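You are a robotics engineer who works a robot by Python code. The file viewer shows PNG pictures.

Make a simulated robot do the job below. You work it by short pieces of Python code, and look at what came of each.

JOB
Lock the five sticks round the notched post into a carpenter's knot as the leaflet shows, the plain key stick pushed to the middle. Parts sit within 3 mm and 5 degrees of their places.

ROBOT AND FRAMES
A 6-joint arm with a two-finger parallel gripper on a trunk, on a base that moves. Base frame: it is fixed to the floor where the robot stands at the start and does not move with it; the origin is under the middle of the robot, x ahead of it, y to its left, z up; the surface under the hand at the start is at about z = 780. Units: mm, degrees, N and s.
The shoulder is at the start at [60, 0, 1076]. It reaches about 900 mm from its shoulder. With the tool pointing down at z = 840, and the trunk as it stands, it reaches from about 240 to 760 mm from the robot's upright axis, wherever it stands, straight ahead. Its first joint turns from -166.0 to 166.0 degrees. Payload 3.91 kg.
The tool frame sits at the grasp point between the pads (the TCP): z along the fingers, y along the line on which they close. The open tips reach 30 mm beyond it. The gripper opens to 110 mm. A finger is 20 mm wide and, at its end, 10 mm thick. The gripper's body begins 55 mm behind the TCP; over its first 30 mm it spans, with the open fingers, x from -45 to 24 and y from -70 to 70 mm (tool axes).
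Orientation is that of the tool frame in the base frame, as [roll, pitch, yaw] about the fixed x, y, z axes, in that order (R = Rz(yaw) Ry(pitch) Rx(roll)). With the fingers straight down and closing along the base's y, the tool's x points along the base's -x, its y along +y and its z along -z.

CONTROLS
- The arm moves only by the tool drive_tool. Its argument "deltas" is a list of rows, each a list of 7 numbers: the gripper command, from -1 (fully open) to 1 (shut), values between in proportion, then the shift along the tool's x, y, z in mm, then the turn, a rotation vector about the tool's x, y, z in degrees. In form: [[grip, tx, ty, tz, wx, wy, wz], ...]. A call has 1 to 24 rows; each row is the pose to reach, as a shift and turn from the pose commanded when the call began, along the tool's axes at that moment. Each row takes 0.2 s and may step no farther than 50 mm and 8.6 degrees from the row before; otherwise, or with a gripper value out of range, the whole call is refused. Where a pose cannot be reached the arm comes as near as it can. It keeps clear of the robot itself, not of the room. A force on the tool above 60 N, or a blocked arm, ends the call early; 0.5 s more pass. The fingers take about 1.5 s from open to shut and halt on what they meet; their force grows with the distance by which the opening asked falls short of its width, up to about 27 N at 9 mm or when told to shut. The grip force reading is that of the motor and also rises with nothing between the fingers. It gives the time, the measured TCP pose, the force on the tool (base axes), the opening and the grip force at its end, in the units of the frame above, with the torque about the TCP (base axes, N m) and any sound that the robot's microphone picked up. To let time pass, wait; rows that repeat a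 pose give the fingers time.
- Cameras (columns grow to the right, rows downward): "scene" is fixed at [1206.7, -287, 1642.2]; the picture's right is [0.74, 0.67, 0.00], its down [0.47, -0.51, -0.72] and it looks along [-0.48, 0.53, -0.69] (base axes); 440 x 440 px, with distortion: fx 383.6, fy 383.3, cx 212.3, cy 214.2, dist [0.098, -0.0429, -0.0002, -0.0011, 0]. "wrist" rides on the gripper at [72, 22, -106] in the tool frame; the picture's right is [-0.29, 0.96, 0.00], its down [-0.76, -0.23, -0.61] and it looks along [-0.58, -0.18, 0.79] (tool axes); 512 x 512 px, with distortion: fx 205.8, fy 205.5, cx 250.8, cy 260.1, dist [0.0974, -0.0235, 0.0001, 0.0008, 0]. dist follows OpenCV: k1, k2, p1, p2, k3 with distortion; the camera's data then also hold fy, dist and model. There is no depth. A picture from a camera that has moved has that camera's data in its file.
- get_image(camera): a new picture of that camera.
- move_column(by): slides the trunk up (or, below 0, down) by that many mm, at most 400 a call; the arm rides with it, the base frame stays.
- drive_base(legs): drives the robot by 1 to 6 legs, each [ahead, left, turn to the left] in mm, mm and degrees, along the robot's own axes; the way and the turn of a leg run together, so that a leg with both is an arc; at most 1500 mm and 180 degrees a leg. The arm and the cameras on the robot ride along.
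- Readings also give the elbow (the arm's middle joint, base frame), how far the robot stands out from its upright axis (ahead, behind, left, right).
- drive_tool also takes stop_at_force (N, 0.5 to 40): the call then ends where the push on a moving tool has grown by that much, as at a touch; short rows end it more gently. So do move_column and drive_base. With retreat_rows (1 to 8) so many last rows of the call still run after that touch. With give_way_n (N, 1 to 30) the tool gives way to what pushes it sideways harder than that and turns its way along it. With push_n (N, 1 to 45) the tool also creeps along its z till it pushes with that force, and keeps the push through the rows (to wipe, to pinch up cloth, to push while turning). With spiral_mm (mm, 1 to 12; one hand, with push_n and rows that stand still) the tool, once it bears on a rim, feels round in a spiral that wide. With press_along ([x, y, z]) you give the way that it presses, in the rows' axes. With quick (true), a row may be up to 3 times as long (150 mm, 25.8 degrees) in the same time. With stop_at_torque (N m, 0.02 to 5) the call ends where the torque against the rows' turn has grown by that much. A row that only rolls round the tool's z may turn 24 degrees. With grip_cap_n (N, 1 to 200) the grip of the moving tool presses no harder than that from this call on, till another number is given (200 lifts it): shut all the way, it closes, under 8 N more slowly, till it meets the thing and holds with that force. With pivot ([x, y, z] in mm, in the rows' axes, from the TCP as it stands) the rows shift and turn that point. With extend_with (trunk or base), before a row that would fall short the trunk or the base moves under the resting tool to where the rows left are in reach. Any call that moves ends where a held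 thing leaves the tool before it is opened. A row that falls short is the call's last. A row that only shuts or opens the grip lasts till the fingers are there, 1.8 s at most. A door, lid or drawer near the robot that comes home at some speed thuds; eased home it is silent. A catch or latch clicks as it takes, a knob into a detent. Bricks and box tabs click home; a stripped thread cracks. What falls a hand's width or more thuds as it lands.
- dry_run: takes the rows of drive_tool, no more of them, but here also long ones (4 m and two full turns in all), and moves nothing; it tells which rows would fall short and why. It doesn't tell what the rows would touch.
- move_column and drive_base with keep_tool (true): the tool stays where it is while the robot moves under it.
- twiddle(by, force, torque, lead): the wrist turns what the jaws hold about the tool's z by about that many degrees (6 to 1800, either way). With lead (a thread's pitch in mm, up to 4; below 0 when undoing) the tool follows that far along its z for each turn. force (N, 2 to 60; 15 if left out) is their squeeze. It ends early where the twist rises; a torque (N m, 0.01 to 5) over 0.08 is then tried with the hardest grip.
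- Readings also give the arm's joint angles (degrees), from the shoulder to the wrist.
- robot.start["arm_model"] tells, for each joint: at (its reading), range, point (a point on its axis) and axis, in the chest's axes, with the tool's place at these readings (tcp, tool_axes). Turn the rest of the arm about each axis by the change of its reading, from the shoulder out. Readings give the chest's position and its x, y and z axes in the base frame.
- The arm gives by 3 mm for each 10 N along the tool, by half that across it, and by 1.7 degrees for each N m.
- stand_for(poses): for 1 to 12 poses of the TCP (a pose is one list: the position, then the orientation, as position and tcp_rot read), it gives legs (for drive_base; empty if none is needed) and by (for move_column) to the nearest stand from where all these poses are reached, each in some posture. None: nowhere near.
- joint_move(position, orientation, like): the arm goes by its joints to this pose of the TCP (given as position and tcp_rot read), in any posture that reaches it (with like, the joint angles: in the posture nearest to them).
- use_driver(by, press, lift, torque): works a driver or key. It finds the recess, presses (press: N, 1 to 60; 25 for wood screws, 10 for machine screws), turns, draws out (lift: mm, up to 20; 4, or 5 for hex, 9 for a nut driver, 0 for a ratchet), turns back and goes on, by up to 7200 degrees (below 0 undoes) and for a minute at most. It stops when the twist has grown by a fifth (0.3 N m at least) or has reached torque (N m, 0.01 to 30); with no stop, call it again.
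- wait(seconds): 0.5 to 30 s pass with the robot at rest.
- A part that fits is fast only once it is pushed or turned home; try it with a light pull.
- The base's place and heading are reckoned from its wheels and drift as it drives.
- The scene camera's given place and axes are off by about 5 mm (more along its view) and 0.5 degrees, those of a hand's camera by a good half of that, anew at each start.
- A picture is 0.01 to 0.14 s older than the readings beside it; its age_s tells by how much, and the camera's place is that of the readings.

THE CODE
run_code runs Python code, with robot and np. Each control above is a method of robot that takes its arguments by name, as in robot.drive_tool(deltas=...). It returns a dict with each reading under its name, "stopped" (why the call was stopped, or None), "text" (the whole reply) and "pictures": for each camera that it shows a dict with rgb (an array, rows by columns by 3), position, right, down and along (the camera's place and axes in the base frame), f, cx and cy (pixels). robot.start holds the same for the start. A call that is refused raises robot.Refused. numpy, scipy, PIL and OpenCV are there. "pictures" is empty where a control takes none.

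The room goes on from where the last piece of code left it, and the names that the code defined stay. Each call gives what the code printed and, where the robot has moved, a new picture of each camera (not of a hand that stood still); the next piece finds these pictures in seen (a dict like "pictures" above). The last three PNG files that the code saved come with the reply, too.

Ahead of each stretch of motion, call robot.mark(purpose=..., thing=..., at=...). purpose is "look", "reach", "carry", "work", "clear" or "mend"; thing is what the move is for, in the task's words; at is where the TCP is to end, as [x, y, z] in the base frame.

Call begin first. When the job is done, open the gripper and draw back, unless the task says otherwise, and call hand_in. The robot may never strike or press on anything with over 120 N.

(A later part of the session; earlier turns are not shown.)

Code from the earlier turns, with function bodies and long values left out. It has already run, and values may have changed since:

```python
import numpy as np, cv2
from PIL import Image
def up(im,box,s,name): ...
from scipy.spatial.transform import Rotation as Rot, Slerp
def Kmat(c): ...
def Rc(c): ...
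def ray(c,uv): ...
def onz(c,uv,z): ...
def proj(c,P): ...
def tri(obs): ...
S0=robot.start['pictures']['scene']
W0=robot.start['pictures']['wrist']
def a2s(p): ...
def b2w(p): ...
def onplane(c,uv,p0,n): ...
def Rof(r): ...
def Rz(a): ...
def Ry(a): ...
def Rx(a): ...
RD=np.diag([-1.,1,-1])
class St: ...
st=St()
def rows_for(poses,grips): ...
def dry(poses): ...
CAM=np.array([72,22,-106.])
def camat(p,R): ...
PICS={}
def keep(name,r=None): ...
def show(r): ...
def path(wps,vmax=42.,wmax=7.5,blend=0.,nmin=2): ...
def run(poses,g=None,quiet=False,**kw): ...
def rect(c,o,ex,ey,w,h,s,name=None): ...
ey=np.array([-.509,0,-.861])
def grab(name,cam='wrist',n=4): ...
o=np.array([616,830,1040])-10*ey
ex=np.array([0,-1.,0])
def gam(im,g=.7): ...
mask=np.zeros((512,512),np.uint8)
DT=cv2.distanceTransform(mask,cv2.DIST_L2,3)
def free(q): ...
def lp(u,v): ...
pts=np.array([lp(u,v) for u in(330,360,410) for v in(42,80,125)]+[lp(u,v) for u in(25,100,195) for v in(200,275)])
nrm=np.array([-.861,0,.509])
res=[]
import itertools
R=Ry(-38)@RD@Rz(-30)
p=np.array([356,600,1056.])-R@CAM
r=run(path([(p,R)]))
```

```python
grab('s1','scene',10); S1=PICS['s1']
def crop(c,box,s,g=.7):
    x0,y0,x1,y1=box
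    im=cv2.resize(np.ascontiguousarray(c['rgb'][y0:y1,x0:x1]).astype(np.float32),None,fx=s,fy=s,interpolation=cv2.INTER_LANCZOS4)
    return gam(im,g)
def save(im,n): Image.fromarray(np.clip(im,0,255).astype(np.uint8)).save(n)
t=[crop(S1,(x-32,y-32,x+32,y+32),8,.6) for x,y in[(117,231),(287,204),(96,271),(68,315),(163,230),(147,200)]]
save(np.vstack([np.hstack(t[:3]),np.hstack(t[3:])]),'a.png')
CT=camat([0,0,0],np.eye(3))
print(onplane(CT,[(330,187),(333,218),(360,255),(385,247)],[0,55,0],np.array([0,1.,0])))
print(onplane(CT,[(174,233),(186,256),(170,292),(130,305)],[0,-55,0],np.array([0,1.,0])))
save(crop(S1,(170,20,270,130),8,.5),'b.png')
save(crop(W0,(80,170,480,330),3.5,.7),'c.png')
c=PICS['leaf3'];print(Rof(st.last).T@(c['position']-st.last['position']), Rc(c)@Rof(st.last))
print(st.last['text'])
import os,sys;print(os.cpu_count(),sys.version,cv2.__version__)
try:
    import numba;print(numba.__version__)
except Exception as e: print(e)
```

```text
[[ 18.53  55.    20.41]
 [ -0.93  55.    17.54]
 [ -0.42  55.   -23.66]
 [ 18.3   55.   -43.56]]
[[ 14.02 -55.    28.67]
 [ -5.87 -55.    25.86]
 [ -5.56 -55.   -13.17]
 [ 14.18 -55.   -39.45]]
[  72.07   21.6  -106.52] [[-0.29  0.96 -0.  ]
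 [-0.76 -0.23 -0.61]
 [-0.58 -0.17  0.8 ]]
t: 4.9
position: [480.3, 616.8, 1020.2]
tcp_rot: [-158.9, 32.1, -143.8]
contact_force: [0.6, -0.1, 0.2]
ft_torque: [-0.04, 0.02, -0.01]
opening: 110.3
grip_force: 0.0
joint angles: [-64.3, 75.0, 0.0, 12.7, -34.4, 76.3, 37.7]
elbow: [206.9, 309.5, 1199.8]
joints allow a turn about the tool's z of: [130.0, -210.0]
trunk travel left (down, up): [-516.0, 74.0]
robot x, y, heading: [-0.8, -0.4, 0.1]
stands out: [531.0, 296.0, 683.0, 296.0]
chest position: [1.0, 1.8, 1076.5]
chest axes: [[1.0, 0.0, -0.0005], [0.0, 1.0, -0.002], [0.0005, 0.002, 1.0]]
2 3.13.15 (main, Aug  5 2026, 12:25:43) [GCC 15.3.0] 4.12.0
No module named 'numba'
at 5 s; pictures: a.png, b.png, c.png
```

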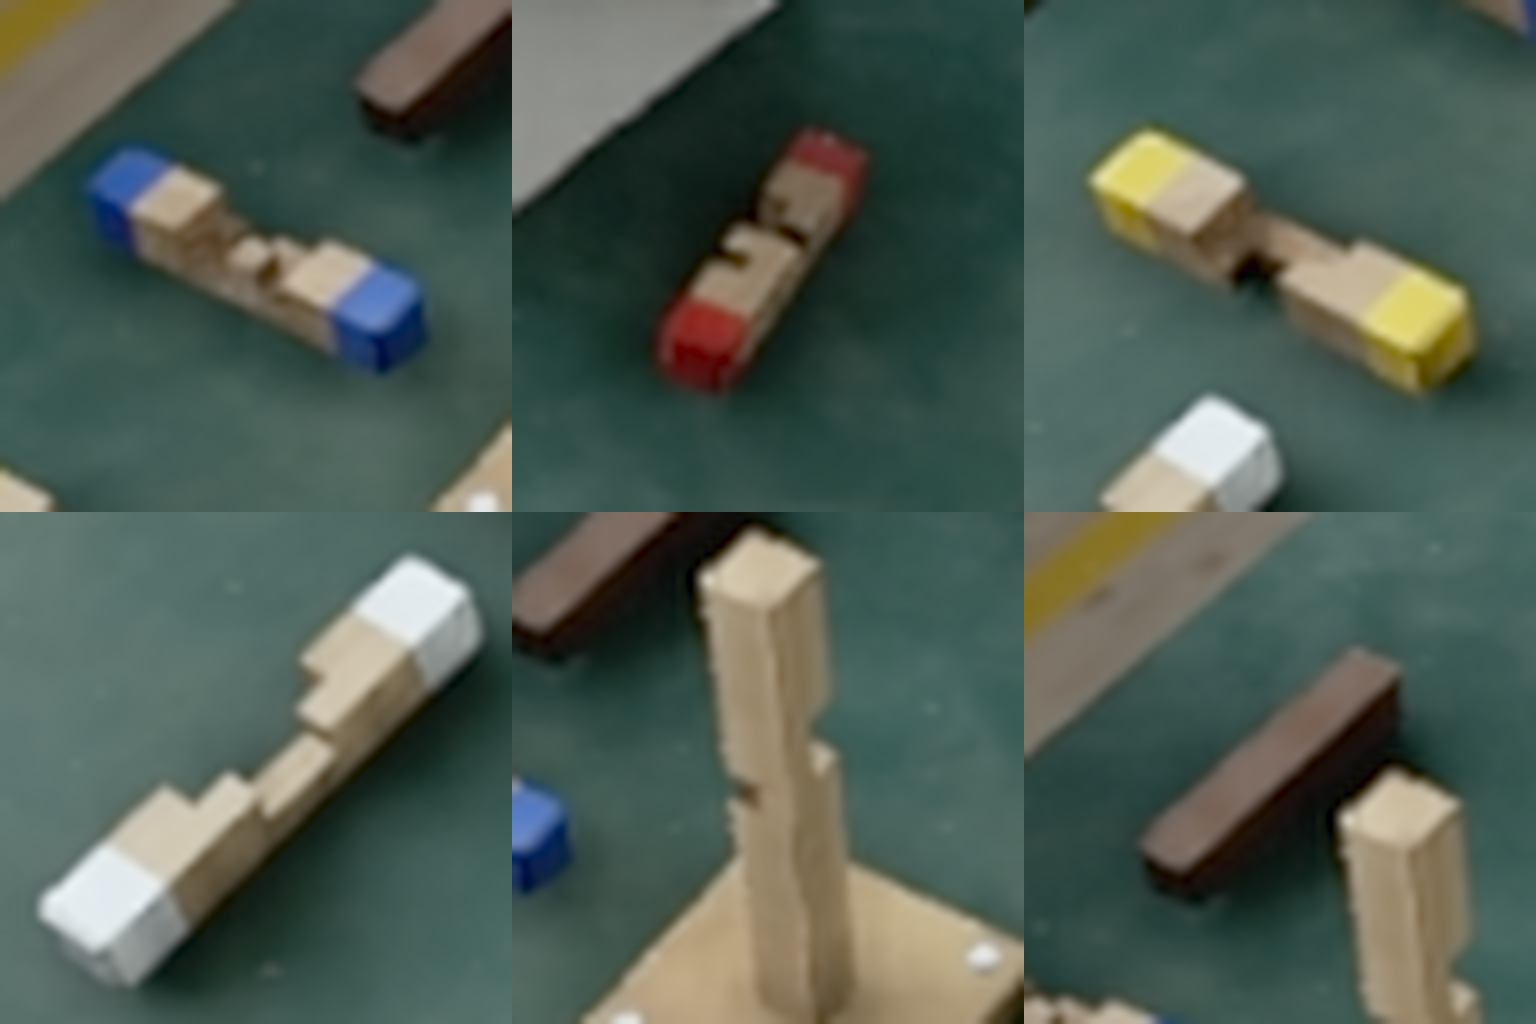

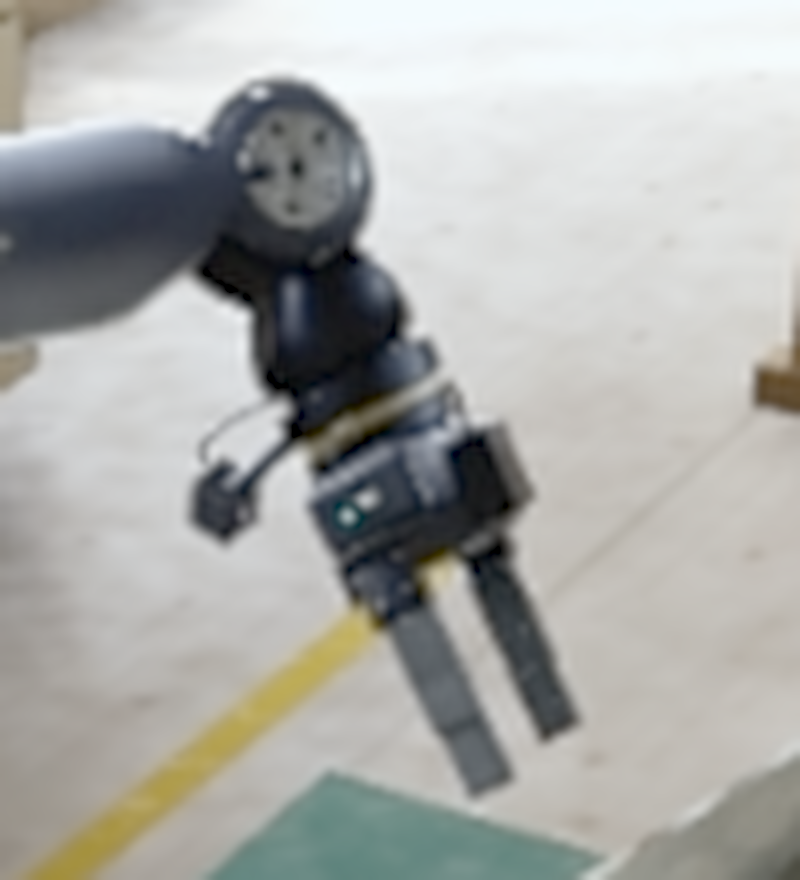

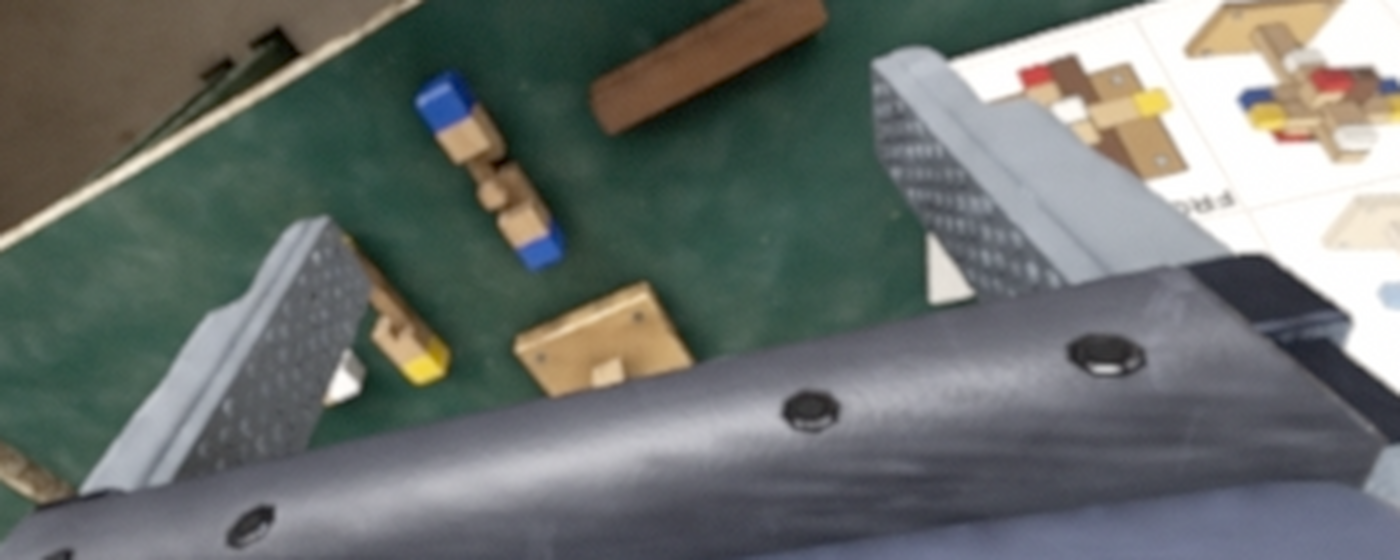

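```python
print('edge w',onz(W0,[(0,286),(100,228),(200,167),(300,107),(400,47),(470,5)],780))
print('edge s',onz(S0,[(0,293),(100,211),(210,118)],780))
print('logo',tri([(S0,(48,178)),(W0,(108,65))]))
for z in(0,100,200,300): print('base',z,onz(W0,[(175,130),(225,100),(243,30),(110,100)],z).tolist())
for z in(0,30,60): print('legs',z,onz(W0,[(160,180),(385,20),(375,42),(20,268)],z).tolist())
save(crop(W0,(0,0,512,300),2.7,.5),'a.png')
save(crop(S1,(0,0,200,320),3.5,.45),'b.png')
```

```text
edge w [[ 474.28 -579.41  780.  ]
 [ 390.05 -178.57  780.  ]
 [ 326.67  119.45  780.  ]
 [ 290.06  333.03  780.  ]
 [ 266.28  486.2   780.  ]
 [ 250.43  573.33  780.  ]]
edge s [[ 393.96 -216.28  780.  ]
 [ 324.38  141.98  780.  ]
 [ 189.85  816.03  780.  ]]
logo (array([169.53,  82.44, 866.39]), [0.6878385641047313, 2.1461109903826974])
base 0 [[267.4334139880275, -150.9701718548695, 0.0], [230.10395537452277, 131.83312004477727, 0.0], [56.92785337782408, 276.9693315876354, 0.0], [89.8217218606029, -376.7264639322078, 0.0]]
base 100 [[266.00616997137865, -118.43154265479993, 100.0], [231.66426306763822, 141.7384325662037, 100.0], [72.34779308348041, 275.25910096837686, 100.0], [102.6090990626355, -326.12010427376777, 100.0]]
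base 200 [[264.57892595472975, -85.89291345473035, 200.0], [233.22457076075364, 151.64374508763007, 200.0], [87.76773278913677, 273.5488703491183, 200.0], [115.39647626466808, -275.5137446153278, 200.0]]
base 300 [[263.1516819380809, -53.35428425466077, 300.0], [234.78487845386906, 161.54905760905643, 300.0], [103.1876724947931, 271.8386397298598, 300.0], [128.18385346670067, -224.9073849568878, 300.0]]
legs 0 [[455.9158228790127, -357.8738623632097, 0.0], [197.98422095715426, 804.8075713591343, 0.0], [247.74384587882813, 773.3239182183459, 0.0], [748.4556655203255, -1667.0780212892623, 0.0]]
legs 30 [[450.96226170544696, -343.14459796073174, 30.0], [199.2234953639453, 791.6213151440289, 30.0], [247.7884114039463, 760.8935720426352, 30.0], [736.4783386170765, -1620.9152836832777, 30.0]]
legs 60 [[446.00870053188123, -328.4153335582537, 60.0], [200.4627697707363, 778.4350589289237, 60.0], [247.83297692906447, 748.4632258669246, 60.0], [724.5010117138273, -1574.752546077293, 60.0]]
at 5 s; pictures: a.png, b.png
```

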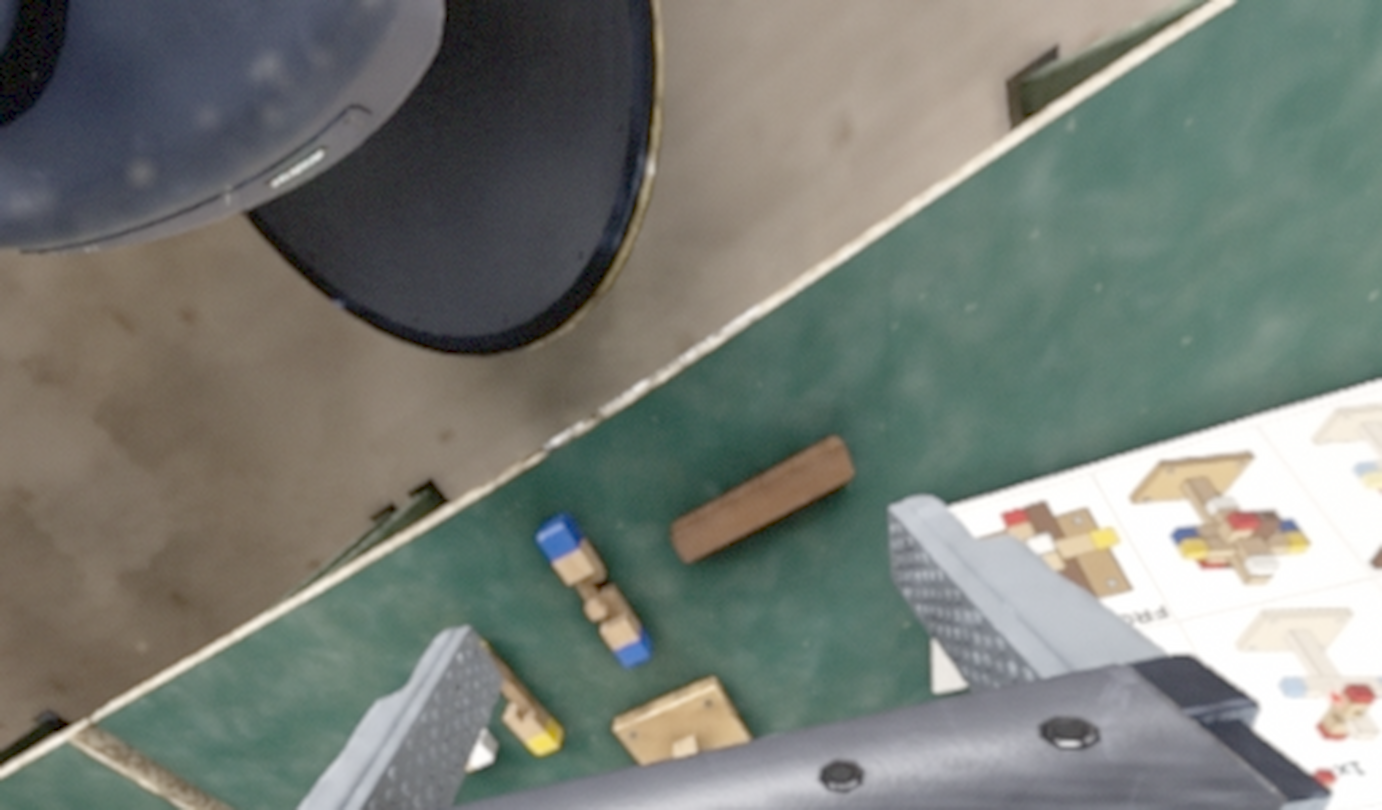

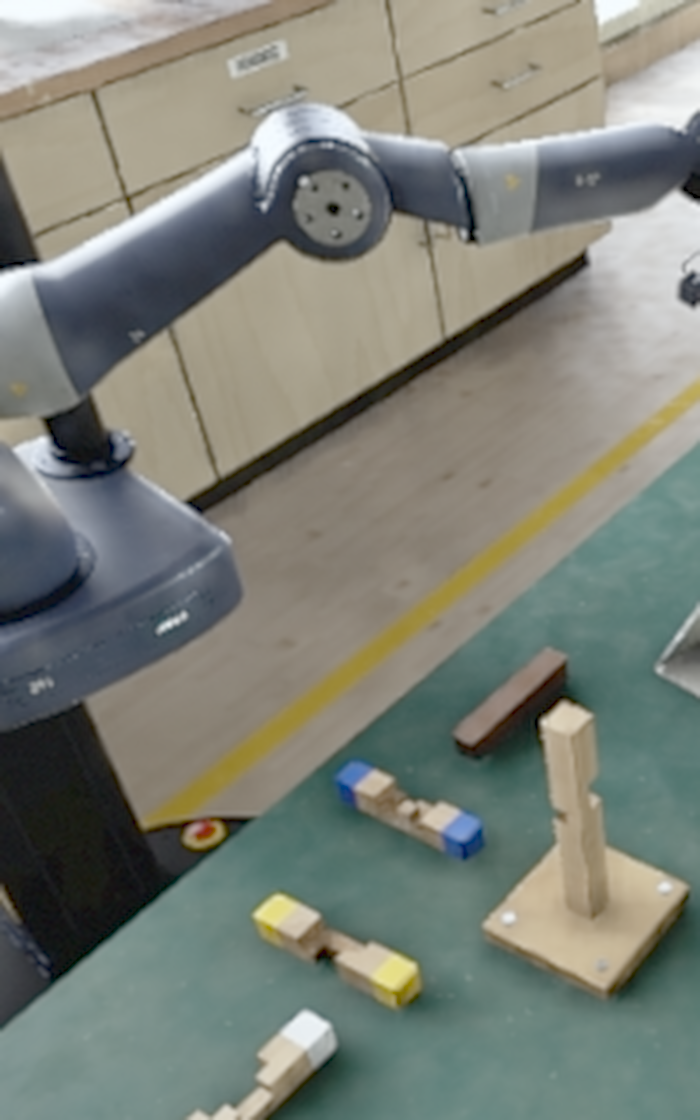

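```python
from scipy.optimize import least_squares
AM=robot.start['arm_model']; JI=[0,1,3,4,5,6]
Q0=np.array(AM['at'])[JI]; JP=np.array(AM['point'])[JI]; JA=np.array(AM['axis'])[JI]; JA/=np.linalg.norm(JA,axis=1,keepdims=True); JR=np.array(AM['range'])[JI]
def rv(v): return cv2.Rodrigues(np.radians(np.array(v,float)))[0]
def lg(R): return Rot.from_matrix(R).as_rotvec(degrees=True)
def fk(q,base):
    R=Rz(base[3]); t=np.array(base[:3],float); pts=[];axs=[]
    for i in range(6):
        pts.append(R@JP[i]+t); axs.append(R@JA[i])
        Ri=rv(JA[i]*(q[i]-Q0[i])); t=t+R@(JP[i]-Ri@JP[i]); R=R@Ri
    return R@np.array(AM['tcp'])+t,R@np.array(AM['tool_axes']).T,np.array(pts),np.array(axs)
def ik(p,R,q,base):
    q=np.array(q,float)
    for it in range(60):
        P,Rr,pts,axs=fk(q,base); e=np.r_[(p-P)/300,np.radians(lg(R@Rr.T))]
        if np.abs(e).max()<1e-4: break
        J=np.vstack([np.cross(axs,P-pts).T/300,axs.T])
        dq=np.degrees(np.linalg.solve(J.T@J+1e-4*np.eye(6),J.T@e)); dq*=min(1,20/np.abs(dq).max())
        q=np.clip(q+dq,JR[:,0],JR[:,1])
    return q,np.abs(e).max()
def allik(p,R,base):
    sols=[]
    for s in([0,60,0],[0,60,130],[0,60,-130],[90,60,90],[-90,60,-90],[90,60,-90],[-90,60,90],[0,-40,0],[90,-60,90],[-90,-60,-90],[90,-60,-90],[-90,-60,90]):
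        q,e=ik(p,R,[0,45,80]+s,base)
        if e<1e-3 and not any(np.abs(q-x).max()<3 for x in sols): sols.append(q)
    return sols
def toolR(azx,tilt):
    # tool x (camera side) points to azimuth azx; tilt>0: fingers swing toward azx (camera on top)
    return Rz(azx)@Ry(-tilt)@np.diag([1.,-1,-1])
PS={'bluepick':([515,130,805],toolR(191,35)),'blueplace':([640,80,905],toolR(101.5,35)),
'redpick30':([772,500,805],toolR(100,30)),'redplace30':([560,120,920],toolR(11.5,30)),
'redpick15':([772,500,805],toolR(100,15)),'redplace15':([560,120,920],toolR(11.5,15)),
'yelpickA':([462,-27,805],toolR(191,-45)),'yelpickB':([594,0,805],toolR(11,-45)),
'yelplaceA':([615,215,930],toolR(-78.5,45)),'yelplaceB':([640,80,930],toolR(101.5,45)),
'whpick':([581,-68,805],toolR(100,-45)),'whpickU':([581,-68,805],toolR(-80,45)),'whplace':([615,143,990],toolR(191,0)),
'keypick':([420,205,810],toolR(102,15)),'keyplace':([450,120,920],toolR(11.5,15))}
for base in([70,250,1076,11.5],[100,180,1076,11.5]):
    print(base)
    for k,(p,R) in PS.items(): print('  ',k,[q.round().astype(int).tolist() for q in allik(np.array(p,float),R,base)])
```

```text
[70, 250, 1076, 11.5]
   bluepick [[24, 66, 74, -14, 73, -15]]
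   blueplace [[40, 67, 49, 26, 89, 43], [40, 67, 49, -154, -89, -137]]
   redpick30 [[0, 89, 18, 31, 74, 83], [0, 89, 18, -149, -74, -97]]
   redplace30 [[38, 37, 107, 58, 21, 91], [38, 37, 107, -123, -21, -89]]
   redpick15 [[-4, 88, 18, 16, 74, 92]]
   redplace15 [[33, 38, 99, 16, 32, 134]]
   yelpickA [[70, 61, 103, 93, 42, -156], [70, 61, 103, -87, -42, 24]]
   yelpickB [[33, 87, 29, -23, 103, 151], [33, 87, 29, 157, -103, -29]]
   yelplaceA [[0, 49, 87, -55, 60, -54], [0, 49, 87, 125, -60, 126]]
   yelplaceB [[42, 70, 43, 32, 100, 44], [42, 70, 43, -148, -100, -136]]
   whpick [[35, 66, 83, -87, 36, 134], [35, 66, 84, 93, -36, -46]]
   whpickU [[35, 66, 83, -87, 36, -46], [35, 66, 83, 93, -36, 134]]
   whplace [[25, 40, 76, 0, 63, -25]]
   keypick [[31, 49, 115, 28, 27, 32], [31, 49, 115, -152, -27, -148]]
   keyplace [[41, 28, 118, 24, 25, 118], [41, 28, 118, -156, -25, -62]]
[100, 180, 1076, 11.5]
   bluepick [[16, 63, 83, -10, 68, -9]]
   blueplace [[36, 59, 66, 28, 79, 43], [36, 59, 66, -152, -79, -137]]
   redpick30 [[-7, 86, 25, 32, 68, 86], [-7, 86, 25, -148, -68, -94]]
   redplace30 [[28, 32, 117, 74, 14, 82], [28, 32, 117, -106, -14, -98]]
   redpick15 [[-11, 86, 21, 16, 70, 97]]
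   redplace15 [[25, 33, 108, 14, 26, 143]]
   yelpickA [[68, 59, 116, -72, -43, 6]]
   yelpickB [[27, 79, 49, -19, 94, 159], [27, 79, 49, 161, -94, -21]]
   yelplaceA [[-10, 48, 89, -51, 64, -48], [-10, 48, 89, 129, -64, 132]]
   yelplaceB [[38, 61, 62, 34, 89, 42], [38, 61, 62, -146, -89, -138]]
   whpick [[28, 63, 94, -91, 39, 146], [28, 63, 94, 89, -39, -34]]
   whpickU [[28, 63, 94, -91, 39, -34], [28, 63, 94, 89, -39, 146]]
   whplace [[17, 35, 85, 0, 59, -17]]
   keypick [[19, 47, 123, 44, 20, 27], [19, 47, 123, -136, -20, -153]]
   keyplace [[30, 22, 128, 24, 18, 127], [30, 22, 128, -156, -18, -53]]
at 5 s; pictures: none, as the robot has not moved
```

```python
robot.mark(purpose='reach',thing='blue stick',at=[505,129,812])
r=robot.drive_base(legs=[[82,222,0]],keep_tool=True); st.last=r; print(r['text'])
st.p=np.array(r['position'],float); st.R=Rof(r)
```

```text
t: 10.1
position: [479.3, 620.2, 1018.8]
tcp_rot: [-159.0, 32.2, -143.4]
contact_force: [-0.1, -0.2, -0.3]
ft_torque: [-0.01, -0.01, 0.0]
opening: 110.3
grip_force: 0.1
joint angles: [-61.5, 34.6, 0.0, 88.9, -47.1, 46.9, 61.7]
elbow: [228.3, 387.6, 1390.7]
trunk travel left (down, up): [-516.0, 74.0]
robot x, y, heading: [81.0, 222.6, 0.2]
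stands out: [449.0, 296.0, 460.0, 296.0]
chest position: [82.8, 225.2, 1075.2]
chest axes: [[1.0, 0.0047, -0.0003], [-0.0047, 1.0, -0.0014], [0.0003, 0.0014, 1.0]]
at 10 s; pictures: scene, wrist
```

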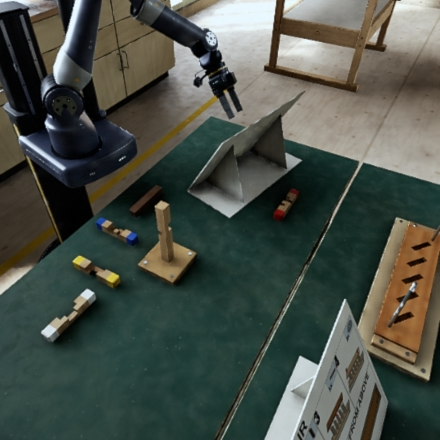

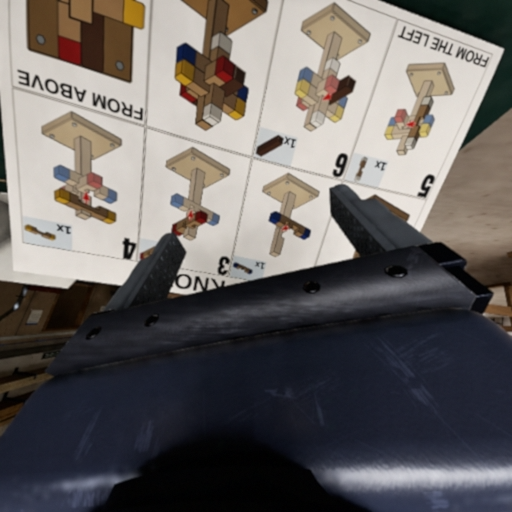

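```python
grab('leaf4')
BASE=[82,224,1075.5,0.2]
def curq(): return np.array(st.last['joint angles'])[JI]
def chk(poses,q=None,every=1):
    q=curq() if q is None else q
    for i,(p,R) in enumerate(poses):
        q,e=ik(np.array(p,float),R,q,BASE)
        if i%every==0 or i==len(poses)-1 or e>1e-3: print(i,np.round(p),q.round(),'FAIL %.3f'%e if e>1e-3 else '')
    return q
for z,t in[(1000,-35),(980,-28),(960,-30)]:
    ps=path([([510,150,z],toolR(191,t))]); chk(ps,every=4)
    print(proj(camat(*ps[-1]),[[640,148,975],[640,148,880],[640,148,792],[517,130,804]]))
```

```text
0 [ 481.  600. 1018.] [-60.  33.  92. -48.  45.  63.] 
4 [ 491.  441. 1012.] [-42.  18. 115. -55.  27.  65.] 
8 [ 501.  281. 1005.] [-10.  11. 126.  -9.   8.   2.] 
12 [ 510.  150. 1000.] [ 21.  15. 122.  57.  21. -82.] 
[[251.04 270.48]
 [239.91 206.46]
 [231.17 156.25]
 [193.67  59.04]]
0 [ 481.  600. 1017.] [-60.  33.  92. -48.  45.  63.] 
4 [ 491.  441. 1004.] [-42.  20. 114. -49.  27.  60.] 
8 [501. 281. 991.] [-10.  14. 124.  -8.  12.   1.] 
12 [510. 150. 980.] [ 19.  18. 120.  39.  22. -63.] 
[[255.83 298.34]
 [246.04 232.73]
 [239.05 185.76]
 [206.98 101.59]]
0 [ 481.  600. 1016.] [-60.  33.  92. -48.  45.  63.] 
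4 [491. 441. 996.] [-42.  21. 115. -54.  26.  65.] 
8 [501. 281. 976.] [-10.  16. 126. -14.   6.   7.] 
12 [510. 150. 960.] [ 19.  22. 122.  56.  18. -81.] 
[[257.86 311.39]
 [246.89 241.25]
 [239.   190.75]
 [205.54 108.4 ]]
at 10 s; pictures: none, as the robot has not moved
```

```python
ps=path([([492,150,985],toolR(191,-22))]); chk(ps,every=3)
r=run(ps); grab('v1')
def stamp(n): PICS[n]['tp']=np.array(st.last['position'],float); PICS[n]['tR']=Rof(st.last); PICS[n]['cp']=st.p.copy(); PICS[n]['cR']=st.R.copy(); PICS[n]['open']=st.last['opening']; PICS[n]['r']={k:v for k,v in st.last.items() if k!='pictures'}
stamp('v1')
save(crop(PICS['v1'],(100,30,340,290),4.5),'a.png')
save(crop(PICS['v1'],(195,170,305,285),9),'b.png')
```

```text
0 [ 480.  600. 1017.] [-60.  33.  92. -47.  45.  62.] 
3 [ 483.  481. 1009.] [-48.  22. 109. -46.  33.  59.] 
6 [ 486.  361. 1000.] [-28.  14. 120. -32.  22.  36.] 
9 [490. 242. 992.] [ -2.  12. 123.   6.  20. -19.] 
12 [492. 150. 985.] [ 18.  16. 119.  23.  27. -48.] 
{'stopped': None, 't': 13.8, 'position': [493.6, 148.4, 986.6], 'tcp_rot': [-179.9, 21.9, -168.7], 'contact_force': [0.0, 0.8, -0.5], 'ft_torque': [-0.02, -0.02, 0.02], 'opening': 110.3, 'grip_force': 0.0, 'joint angles': [18.4, 16.0, 0.0, 118.6, 23.0, 27.8, -48.1], 'trunk travel left (down, up)': [-516.0, 74.0]}
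  > joints allow a turn about the tool's z of: [220.0, -120.0]
err [ 1.6 -1.6  1.6] [-0.11  0.08  0.26]
at 14 s; pictures: scene, wrist, a.png, b.png
```

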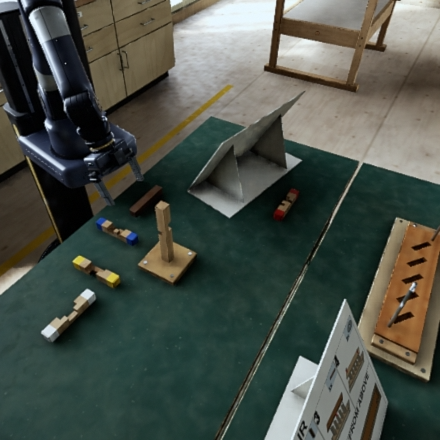

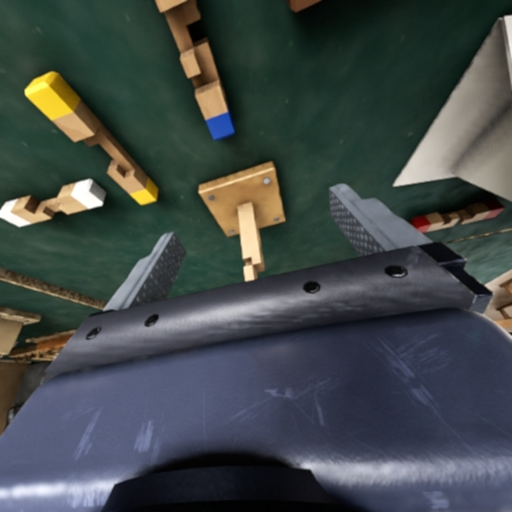

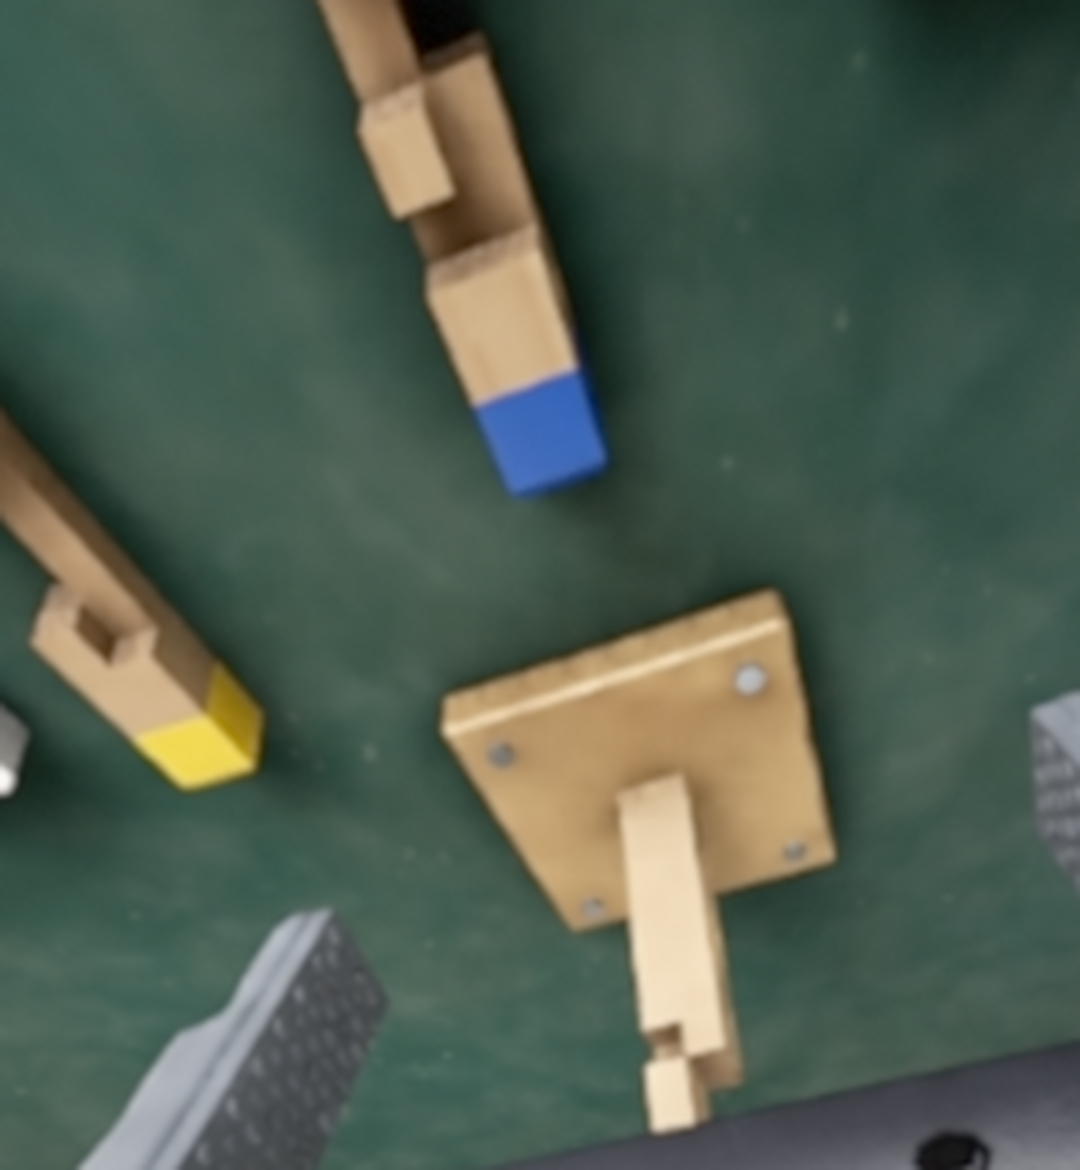

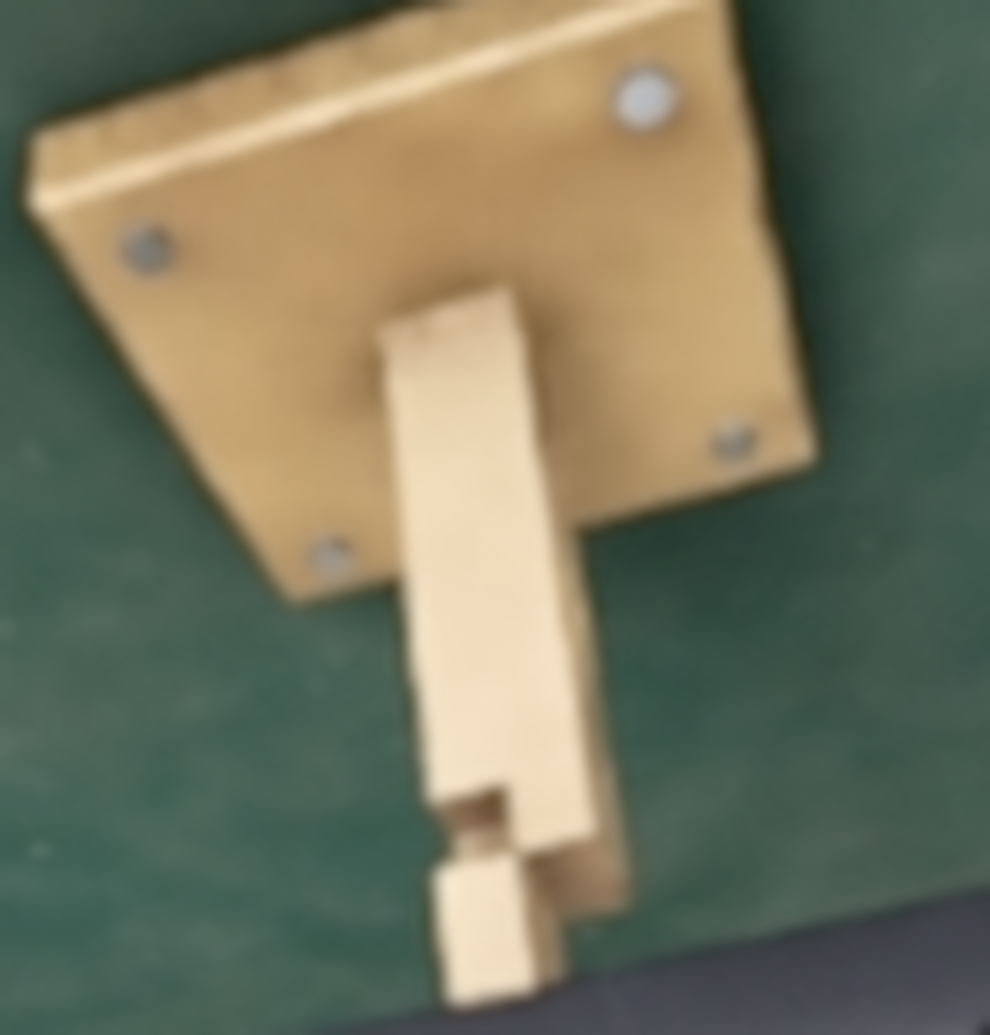

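```python
from scipy.ndimage import map_coordinates, spline_filter
from scipy.spatial import cKDTree
# dims: u,c,L,cap,H,platehalf,platethick,posttop
ND=8; E_=np.eye(ND)
def mkpiece(rng,axis,cut,post=False):
    br=[];cells=[]
    for a in range(3):
        lo,hi=rng[a]; b=[];cl=[]
        for k in range(lo,hi):
            b+=[k*E_[0]+E_[1],(k+1)*E_[0]-E_[1]]; cl+=[[k]]+([[k,k+1]] if k<hi-1 else [])
        if a==axis: b[0]=-E_[4] if post else -E_[2]; b[-1]=E_[7] if post else E_[2]
        br.append(np.array(b));cells.append(cl)
    occ=np.zeros([len(c) for c in cells],bool)
    for idx in np.ndindex(occ.shape):
        occ[idx]=not any(cut(x,y,z) for x in cells[0][idx[0]] for y in cells[1][idx[1]] for z in cells[2][idx[2]])
    O=np.pad(occ,1); edges=[];kinds=[]
    for a in range(3):
        b,c=[k for k in range(3) if k!=a]; T=O.transpose(a,b,c)
        for i in range(len(br[b])):
            for j in range(len(br[c])):
                n=T[:,i:i+2,j:j+2].sum((1,2))
                for kind in(1,3):
                    d=np.diff((n==kind).astype(int))
                    for s,e in zip(np.where(d==1)[0],np.where(d==-1)[0]):
                        A=np.zeros((2,3,ND));A[:,b]=br[b][i];A[:,c]=br[c][j];A[0,a]=br[a][s];A[1,a]=br[a][e]
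                        end=a!=axis and abs(A[0,axis,2])>0
                        edges.append(A);kinds.append(5 if end else kind)
    boxes=[]
    T=np.moveaxis(occ,axis,0); b,c=[k for k in range(3) if k!=axis]
    for i in range(T.shape[1]):
        for j in range(T.shape[2]):
            d=np.diff(np.r_[0,T[:,i,j].astype(int),0])
            for s,e in zip(np.where(d==1)[0],np.where(d==-1)[0]):
                A=np.zeros((2,3,ND));A[:,b]=br[b][i:i+2];A[:,c]=br[c][j:j+2];A[0,axis]=br[axis][s];A[1,axis]=br[axis][e];boxes.append(A)
    return dict(edges=edges,kinds=kinds,boxes=boxes,br=br,axis=axis,cen=np.array([0 if a==axis else (rng[a][0]+rng[a][1])/2 for a in range(3)]))
def addcaps(m):
    a=m['axis'];b,c=[k for k in range(3) if k!=a];br=m['br']
    ring=[(0,0),(0,-1),(-1,-1),(-1,0),(0,0)]
    for s in(-1,1):
        for k in range(4):
            A=np.zeros((2,3,ND));A[:,a]=s*E_[3]
            for e in(0,1): A[e,b]=br[b][ring[k+e][0]];A[e,c]=br[c][ring[k+e][1]]
            m['edges'].append(A);m['kinds'].append(2)
M={}
M['post']=mkpiece([(-1,1),(0,2),(-3,3)],2,lambda x,y,z:(x==-1 and z in(-1,0)) or (x,y,z)==(0,0,-2),True)
M['blue']=mkpiece([(-3,3),(-1,1),(-2,0)],0,lambda x,y,z:(z==-1 and -2<=x<=1 and (x,y)!=(0,-1)) or (x,y,z)==(-1,0,-2))
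M['red']=mkpiece([(0,2),(-3,3),(-1,1)],1,lambda x,y,z:(x==0 and -2<=y<=1 and (y,z)!=(-1,0)) or (x,y,z)==(1,0,0))
M['yellow']=mkpiece([(-3,3),(-1,1),(0,2)],0,lambda x,y,z:(z==0 and -2<=x<=1 and (x,y)!=(1,0)) or (z==1 and y==0 and x in(-1,0)))
M['white']=mkpiece([(-1,1),(-2,0),(-3,3)],2,lambda x,y,z:(y==-1 and -2<=z<=1) or (x==-1 and z in(-1,0)))
M['key']=mkpiece([(-2,0),(-3,3),(-1,1)],1,lambda x,y,z:False)
for k in('blue','red','yellow','white'): addcaps(M[k])
def boxedges(lo,hi):
    B=np.array([lo,hi]);out=[]
    for a in range(3):
        b,c=[k for k in range(3) if k!=a]
        for i in(0,1):
            for j in(0,1):
                A=B.copy();A[:,b]=B[i,b];A[:,c]=B[j,c];out.append(A)
    return out
lo=np.array([-E_[5],E_[0]-E_[5],-E_[4]-E_[6]]);hi=np.array([E_[5],E_[0]+E_[5],-E_[4]])
M['post']['boxes'].append(np.array([lo,hi])); M['post']['edges']+=boxedges(lo,hi); M['post']['kinds']+=[6]*12
for m in M.values():
    for k in('edges','kinds','boxes'): m[k]=np.array(m[k])
M['post']['cen']=np.zeros(3)
def T4(R,p): T=np.eye(4);T[:3,:3]=R;T[:3,3]=p;return T
def P6(v): return T4(rv(v[3:6]),v[:3])
inv=np.linalg.inv
def ap(T,P): return np.asarray(P)@T[:3,:3].T+T[:3,3]
def camT(c):
    U,_,V=np.linalg.svd(Rc(c).T); return T4(U@V,c['position'])
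def pj(c,q):
    x=q[:,0]/q[:,2]; y=q[:,1]/q[:,2]
    k1,k2,p1,p2,k3=c['dist']; r2=np.minimum(x*x+y*y,3.2)
    s=1+k1*r2+k2*r2*r2
    return np.c_[c['f']*(x*s+2*p1*x*y+p2*(r2+2*x*x))+c['cx'],c['fy']*(y*s+p1*(r2+2*y*y)+2*p2*x*y)+c['cy']]
bm=np.zeros((512,512),np.uint8); cv2.fillPoly(bm,[np.array([(4,4),(507,4),(507,290),(480,258),(440,236),(360,250),(170,287),(78,312),(44,366),(4,400)],np.int32)],1)
def hidden(P,T,boxes):
    Ti=inv(T);o=Ti[:3,3];d=ap(Ti,P)-o; d[np.abs(d)<1e-9]=1e-9
    t0=(boxes[None,:,0]+.004-o)/d[:,None];t1=(boxes[None,:,1]-.004-o)/d[:,None]
    tn=np.minimum(t0,t1).max(2);tf=np.maximum(t0,t1).min(2)
    return((tn<tf)&(tn<1-1e-4)&(tf>0)).any(1)
def fingerboxes(op,m=1.5):
    h=op/2;B=[]
    for s in(-1,1):
        for y1,z1 in((11,30),(21,2)):
            ys=sorted([s*(h-m*.5),s*(h+y1+m)]);B.append([[-10-m+FX,ys[0],-70],[10+m+FX,ys[1],z1+m]])
    return np.array(B,float)
FX=0.
def loc(n,A,D): return A@D-M[n]['cen']*D[0]
def samples(c,objs,D,Ttool=None,step=2.5,only=None):
    # objs: name -> pose in the camera frame
    out=[]
    for n,T in objs.items():
        if only and n not in only: continue
        Ed=M[n]['edges'];Pc=ap(T,loc(n,Ed,D))
        for i in range(len(Ed)):
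            if Pc[i,:,2].min()<5: continue
            q=pj(c,Pc[i]);l=np.linalg.norm(q[1]-q[0]);k=int(min(max(l/step,1),250))
            for t in(np.arange(k)+.5)/k: out.append((n,i,t,min(t,1-t)*l,M[n]['kinds'][i],Ed[i,0]*(1-t)+Ed[i,1]*t,Pc[i,0]*(1-t)+Pc[i,1]*t,Pc[i,1]-Pc[i,0]))
    S={k:np.array([o_[j] for o_ in out]) for j,k in enumerate(['n','i','t','de','kind','A','P','dir'])}
    S['q']=pj(c,S['P']); tg=pj(c,S['P']+1e-3*S['dir'])-S['q']; tg/=np.linalg.norm(tg,axis=1,keepdims=True)+1e-12; S['nr']=np.c_[-tg[:,1],tg[:,0]]
    H=c['rgb'].shape[0]; ok=(S['q']>4).all(1)&(S['q']<H-5).all(1)
    if H==512:
        qi=np.clip(S['q'].round().astype(int),0,511); ok&=bm[qi[:,1],qi[:,0]]>0
    S={k:v[ok] for k,v in S.items()}; ok=np.ones(len(S['q']),bool)
    for n,T in objs.items(): ok&=~hidden(S['P'],T,loc(n,M[n]['boxes'],D))
    if Ttool is not None: ok&=~hidden(S['P'],Ttool,fingerboxes(c.get('open',110)))
    return {k:v[ok] for k,v in S.items()}
def measure(c,S,rad=3.,sep=2.6,thr=4.):
    if 'sp' not in c: c['sp']=[spline_filter(np.asarray(c['rgb'][...,k],float)) for k in range(3)]
    ok=S['de']>1.8; tr=cKDTree(S['q'])
    for a,b in tr.query_pairs(sep+.5):
        if (S['i'][a]!=S['i'][b] or S['n'][a]!=S['n'][b]) and abs(S['nr'][a]@S['nr'][b])>.8: ok[a]=ok[b]=False
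    S={k:v[ok] for k,v in S.items()}
    s=np.arange(-rad-.75,rad+.76,.25); tg=np.c_[S['nr'][:,1],-S['nr'][:,0]]
    X=S['q'][:,None,None]+s[None,:,None,None]*S['nr'][:,None,None]+np.array([-1,0,1.])[None,None,:,None]*tg[:,None,None]
    pr=np.stack([map_coordinates(sp,[X[...,1],X[...,0]],prefilter=False,mode='nearest').mean(2) for sp in c['sp']],-1)
    dd=(pr[:,4:]-pr[:,:-4]); g=np.sqrt((dd**2)@np.array([.3,.55,.15])); s=s[2:-2]
    pk=np.zeros_like(g); pk[:,1:-1]=g[:,1:-1]*((g[:,1:-1]>=g[:,:-2])&(g[:,1:-1]>g[:,2:]))
    j=np.argmax(pk*np.exp(-.5*(s/(rad*.7))**2),1); I=np.arange(len(j)); j=np.clip(j,1,len(s)-2)
    a,b,d=g[I,j-1],g[I,j],g[I,j+1]; off=s[j]+.25*np.clip(.5*(a-d)/(a-2*b+d-1e-9),-1,1)
    S['m']=S['q']+off[:,None]*S['nr']; S['g']=pk[I,j]; S['off']=off
    S['w']=np.clip(S['g']/15,0,1)*np.where(S['kind']>=5,.35,np.where(S['kind']==3,.5,1))
    ok=S['g']>thr
    return {k:v[ok] for k,v in S.items()}
def eres(c,S,objs,D):
    P=np.zeros((len(S['n']),3))
    if 'ix' not in S: S['ix']={n:np.where(S['n']==n)[0] for n in set(S['n'])}
    for n,ix in S['ix'].items(): P[ix]=ap(objs[n],loc(n,S['A'][ix],D))
    return ((pj(c,P)-S['m'])*S['nr']).sum(1)
def overlay(c,objs,D,box,s,Ttool=None,g=.8):
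    im=np.ascontiguousarray(crop(c,box,s,g)); S=samples(c,objs,D,Ttool,step=6./s)
    for q in (S['q']-box[:2]+.5)*s-.5: cv2.circle(im,(int(q[0]*16),int(q[1]*16)),14,(255,0,255),-1,cv2.LINE_AA,4)
    return im
def solve(X,free,views,prior,rads=(4,2.5,1.5),verbose=True,sig=.5):
    # views: list of (picture, fn(X)->(objs in camera frame, tool in camera frame), only)
    sz=[len(X[k]) for k in free]; ofs=np.r_[0,np.cumsum(sz)]
    def un(x):
        Y=dict(X)
        for k,a,b in zip(free,ofs,ofs[1:]): Y[k]=x[a:b].copy()
        return Y
    x=np.concatenate([X[k] for k in free]).astype(float)
    for rad in rads:
        Y=un(x);SS=[]
        for c,fn,only in views:
            ob,Tt=fn(Y); S=measure(c,samples(c,ob,Y['D'],Tt),rad)
            if only: k_=np.isin(S['n'],only); S={k:v[k_] for k,v in S.items()}
            SS.append(S)
        k_=max(.25,rad*.2)
        def f(x):
            Y=un(x);out=[]
            for(c,fn,_),S in zip(views,SS):
                e=eres(c,S,fn(Y)[0],Y['D']); out.append(S['w']*np.sign(e)*k_*np.sqrt(np.log1p((e/k_)**2))/sig)
            return np.concatenate(out+[np.ravel(p) for p in prior(Y)])
        x0=x.copy(); sol=least_squares(lambda d:f(x0+d),np.zeros(len(x)),max_nfev=15,ftol=1e-4); x=x0+sol.x
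    Y=un(x); X.update(Y)
    sd=np.sqrt(np.diag(np.linalg.pinv(sol.jac.T@sol.jac)))
    if verbose:
        print('fit',[(len(S['n']),round(float(np.median(np.abs(eres(c,S,fn(Y)[0],Y['D'])))),2)) for(c,fn,_),S in zip(views,SS)])
        for k,a,b in zip(free,ofs,ofs[1:]):
            if verbose is True or k in verbose: print(' ',k,X[k],'+-',sd[a:b])
    return SS
V1=PICS['v1']
def z9(p): return [(p[0]+.5)/9-.5+195,(p[1]+.5)/9-.5+170]
print(onz(V1,[z9(p) for p in[(30,205),(293,603),(818,463),(383,328),(512,287)]],794))
print(onplane(V1,[z9(p) for p in[(508,783),(595,835),(445,1007),(535,990)]],[630,148,0],np.array([.98,.2,0])))
print(onplane(S1,[a2s((568,181))],[640,148,0],np.array([.98,.2,0])))
for n in('leaf2','leaf3','leaf4','v1'): print(n,PICS[n]['position'],Rc(PICS[n]).tolist())
HE0=inv(T4(V1['tR'],V1['tp']))@camT(V1); print(HE0.round(4).tolist()); print((inv(T4(Rof(robot.start),robot.start['position']))@camT(W0)).round(4).tolist())
```

```text
[[598.24  80.92 794.  ]
 [714.35 105.41 794.  ]
 [691.12 223.38 794.  ]
 [636.03 136.63 794.  ]
 [630.31 161.72 794.  ]]
[[629.77 149.15 902.79]
 [627.28 161.3  915.73]
 [632.54 135.58 938.62]
 [629.76 149.18 939.14]]
[[639.77 149.14 996.89]]
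leaf2 [ 328.9  614.7 1038.5] [[0.1829, 0.9565, 0.2276], [-0.0059, -0.2304, 0.973], [0.9831, -0.1793, -0.0365]]
leaf3 [ 357.2  599.2 1059.5] [[-0.1834, 0.9735, -0.1367], [0.2408, 0.1793, 0.9539], [0.953, 0.1421, -0.2673]]
leaf4 [ 355.5  601.7 1059.7] [[-0.1887, 0.9725, -0.1365], [0.2408, 0.1805, 0.9537], [0.9521, 0.147, -0.2683]]
v1 [ 383.2  151.  1058.3] [[0.0766, 0.9912, 0.1078], [0.5134, -0.1319, 0.8479], [0.8547, -0.0096, -0.519]]
[[-0.2901, -0.7594, -0.5823, 73.2315], [0.957, -0.231, -0.1755, 23.9958], [-0.0012, -0.6082, 0.7938, -106.7575], [0.0, 0.0, 0.0, 1.0]]
[[-0.2888, -0.7608, -0.5812, 72.8], [0.9574, -0.2287, -0.1763, 22.7116], [0.0012, -0.6073, 0.7944, -107.9398], [0.0, 0.0, 0.0, 1.0]]
at 14 s; pictures: none, as the robot has not moved
```

```python
HE0[:3,3]=[72,22,-106]
LIE={'blue':np.eye(3),'red':np.eye(3),'yellow':Rx(180),'key':np.eye(3),'white':np.array([[0,0,-1],[-1,0,0],[0,1,0.]]).T}
X=dict(D=np.array([12.6,.3,73,49,133,60,14,72.]),K=np.array([633,149,11.8]),tz=np.array([780.]),
 blue=np.array([447,117,10.]),red=np.array([760,564,10.4]),yellow=np.array([528,-13.5,12.2]),white=np.array([592.5,-134,9.5]),key=np.array([407.5,267,12.]),
 cs=np.zeros(6),c0=np.zeros(6),he=np.zeros(6),d_v1=np.zeros(6))
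def Kpose(X): D=X['D']; return T4(Rz(X['K'][2]-90),[X['K'][0],X['K'][1],X['tz'][0]+D[6]+D[4]])
def lying(X,n): D=X['D']; return T4(Rz(X[n][2])@LIE[n],[X[n][0],X[n][1],X['tz'][0]+D[0]-D[1]])
def world0(X,names=('blue','red','yellow','white','key')):
    o_={n:lying(X,n) for n in names}; o_['post']=Kpose(X); return o_
def incam(ob,Tc): Ti=inv(Tc); return {n:Ti@T for n,T in ob.items()}
def pert(T,v): return T4(rv(v[3:6])@T[:3,:3],T[:3,3]+v[:3])
def HE(X): return pert(HE0,X['he'])
def toolT(X,n): return pert(T4(PICS[n]['tR'],PICS[n]['tp']),X['d_'+n])
S1T=camT(S1);W0=dict(W0);W0T=camT(W0)
fS=lambda X:(incam(world0(X),pert(S1T,X['cs'])),None)
fW0=lambda X:(incam(world0(X),pert(W0T,X['c0'])),inv(HE(X)))
def wview(n,wf): return lambda X:(incam(wf(X),toolT(X,n)@HE(X)),inv(HE(X)))
X['cs'][:3]=[5,4,0];X['c0'][:3]=[5,4,0]
for n in LIE: X[n][:2]+=[5,4]
D0=X['D'].copy()
def prior(X):
    out=[X['cs']/[8,8,8,.6,.6,.6],X['c0']/[8,8,3,.4,.4,.6],X['he']/[3,3,3,.3,.3,.3],(X['D']-D0)/[.5,.5,3,3,5,3,3,5],(X['tz']-780)/2]
    return out+[X[k]/[1,1,1,.15,.15,.15] for k in X if k.startswith('d_')]
views=[(S1,fS,None),(W0,fW0,['blue','key','post']),(V1,wview('v1',world0),None)]
SS=solve(X,list(X),views,prior,rads=(4,3,2,1.5))
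ob,Tt=views[2][1](X); save(overlay(V1,ob,X['D'],(0,0,330,290),4,Tt),'a.png')
ob,Tt=fS(X); save(overlay(S1,ob,X['D'],(30,170,310,350),5,Tt),'b.png')
```

```text
fit [(251, 0.12), (145, 0.14), (681, 0.15)]
  D [ 13.04  -0.08  71.93  47.95 134.55  60.51  16.24  71.82] +- [0.07 0.03 0.5  0.28 1.05 0.47 0.72 1.51]
  K [633.95 146.98  11.43] +- [3.01 2.91 0.55]
  tz [779.56] +- [1.77]
  blue [452.09 121.05  10.68] +- [2.82 2.83 0.27]
  red [761.46 570.53  11.19] +- [3.91 4.15 0.59]
  yellow [532.54 -10.26  11.71] +- [2.9  2.91 0.28]
  white [ 595.54 -130.73    9.9 ] +- [3.11 3.16 0.27]
  key [412.22 272.2   11.27] +- [2.93 3.08 0.38]
  cs [-2.13  1.14  2.37  0.17 -0.35 -0.12] +- [5.38 4.92 4.57 0.12 0.15 0.24]
  c0 [ 3.32 -0.23 -1.66  0.02 -0.21  0.06] +- [3.79 4.04 2.35 0.34 0.3  0.3 ]
  he [-0.69 -0.1  -2.22  0.1  -0.11 -0.06] +- [2.59 2.72 1.98 0.16 0.18 0.23]
  d_v1 [-0.02 -0.01  0.26 -0.02 -0.02  0.01] +- [0.99 0.99 0.96 0.13 0.14 0.14]
at 14 s; pictures: a.png, b.png
```

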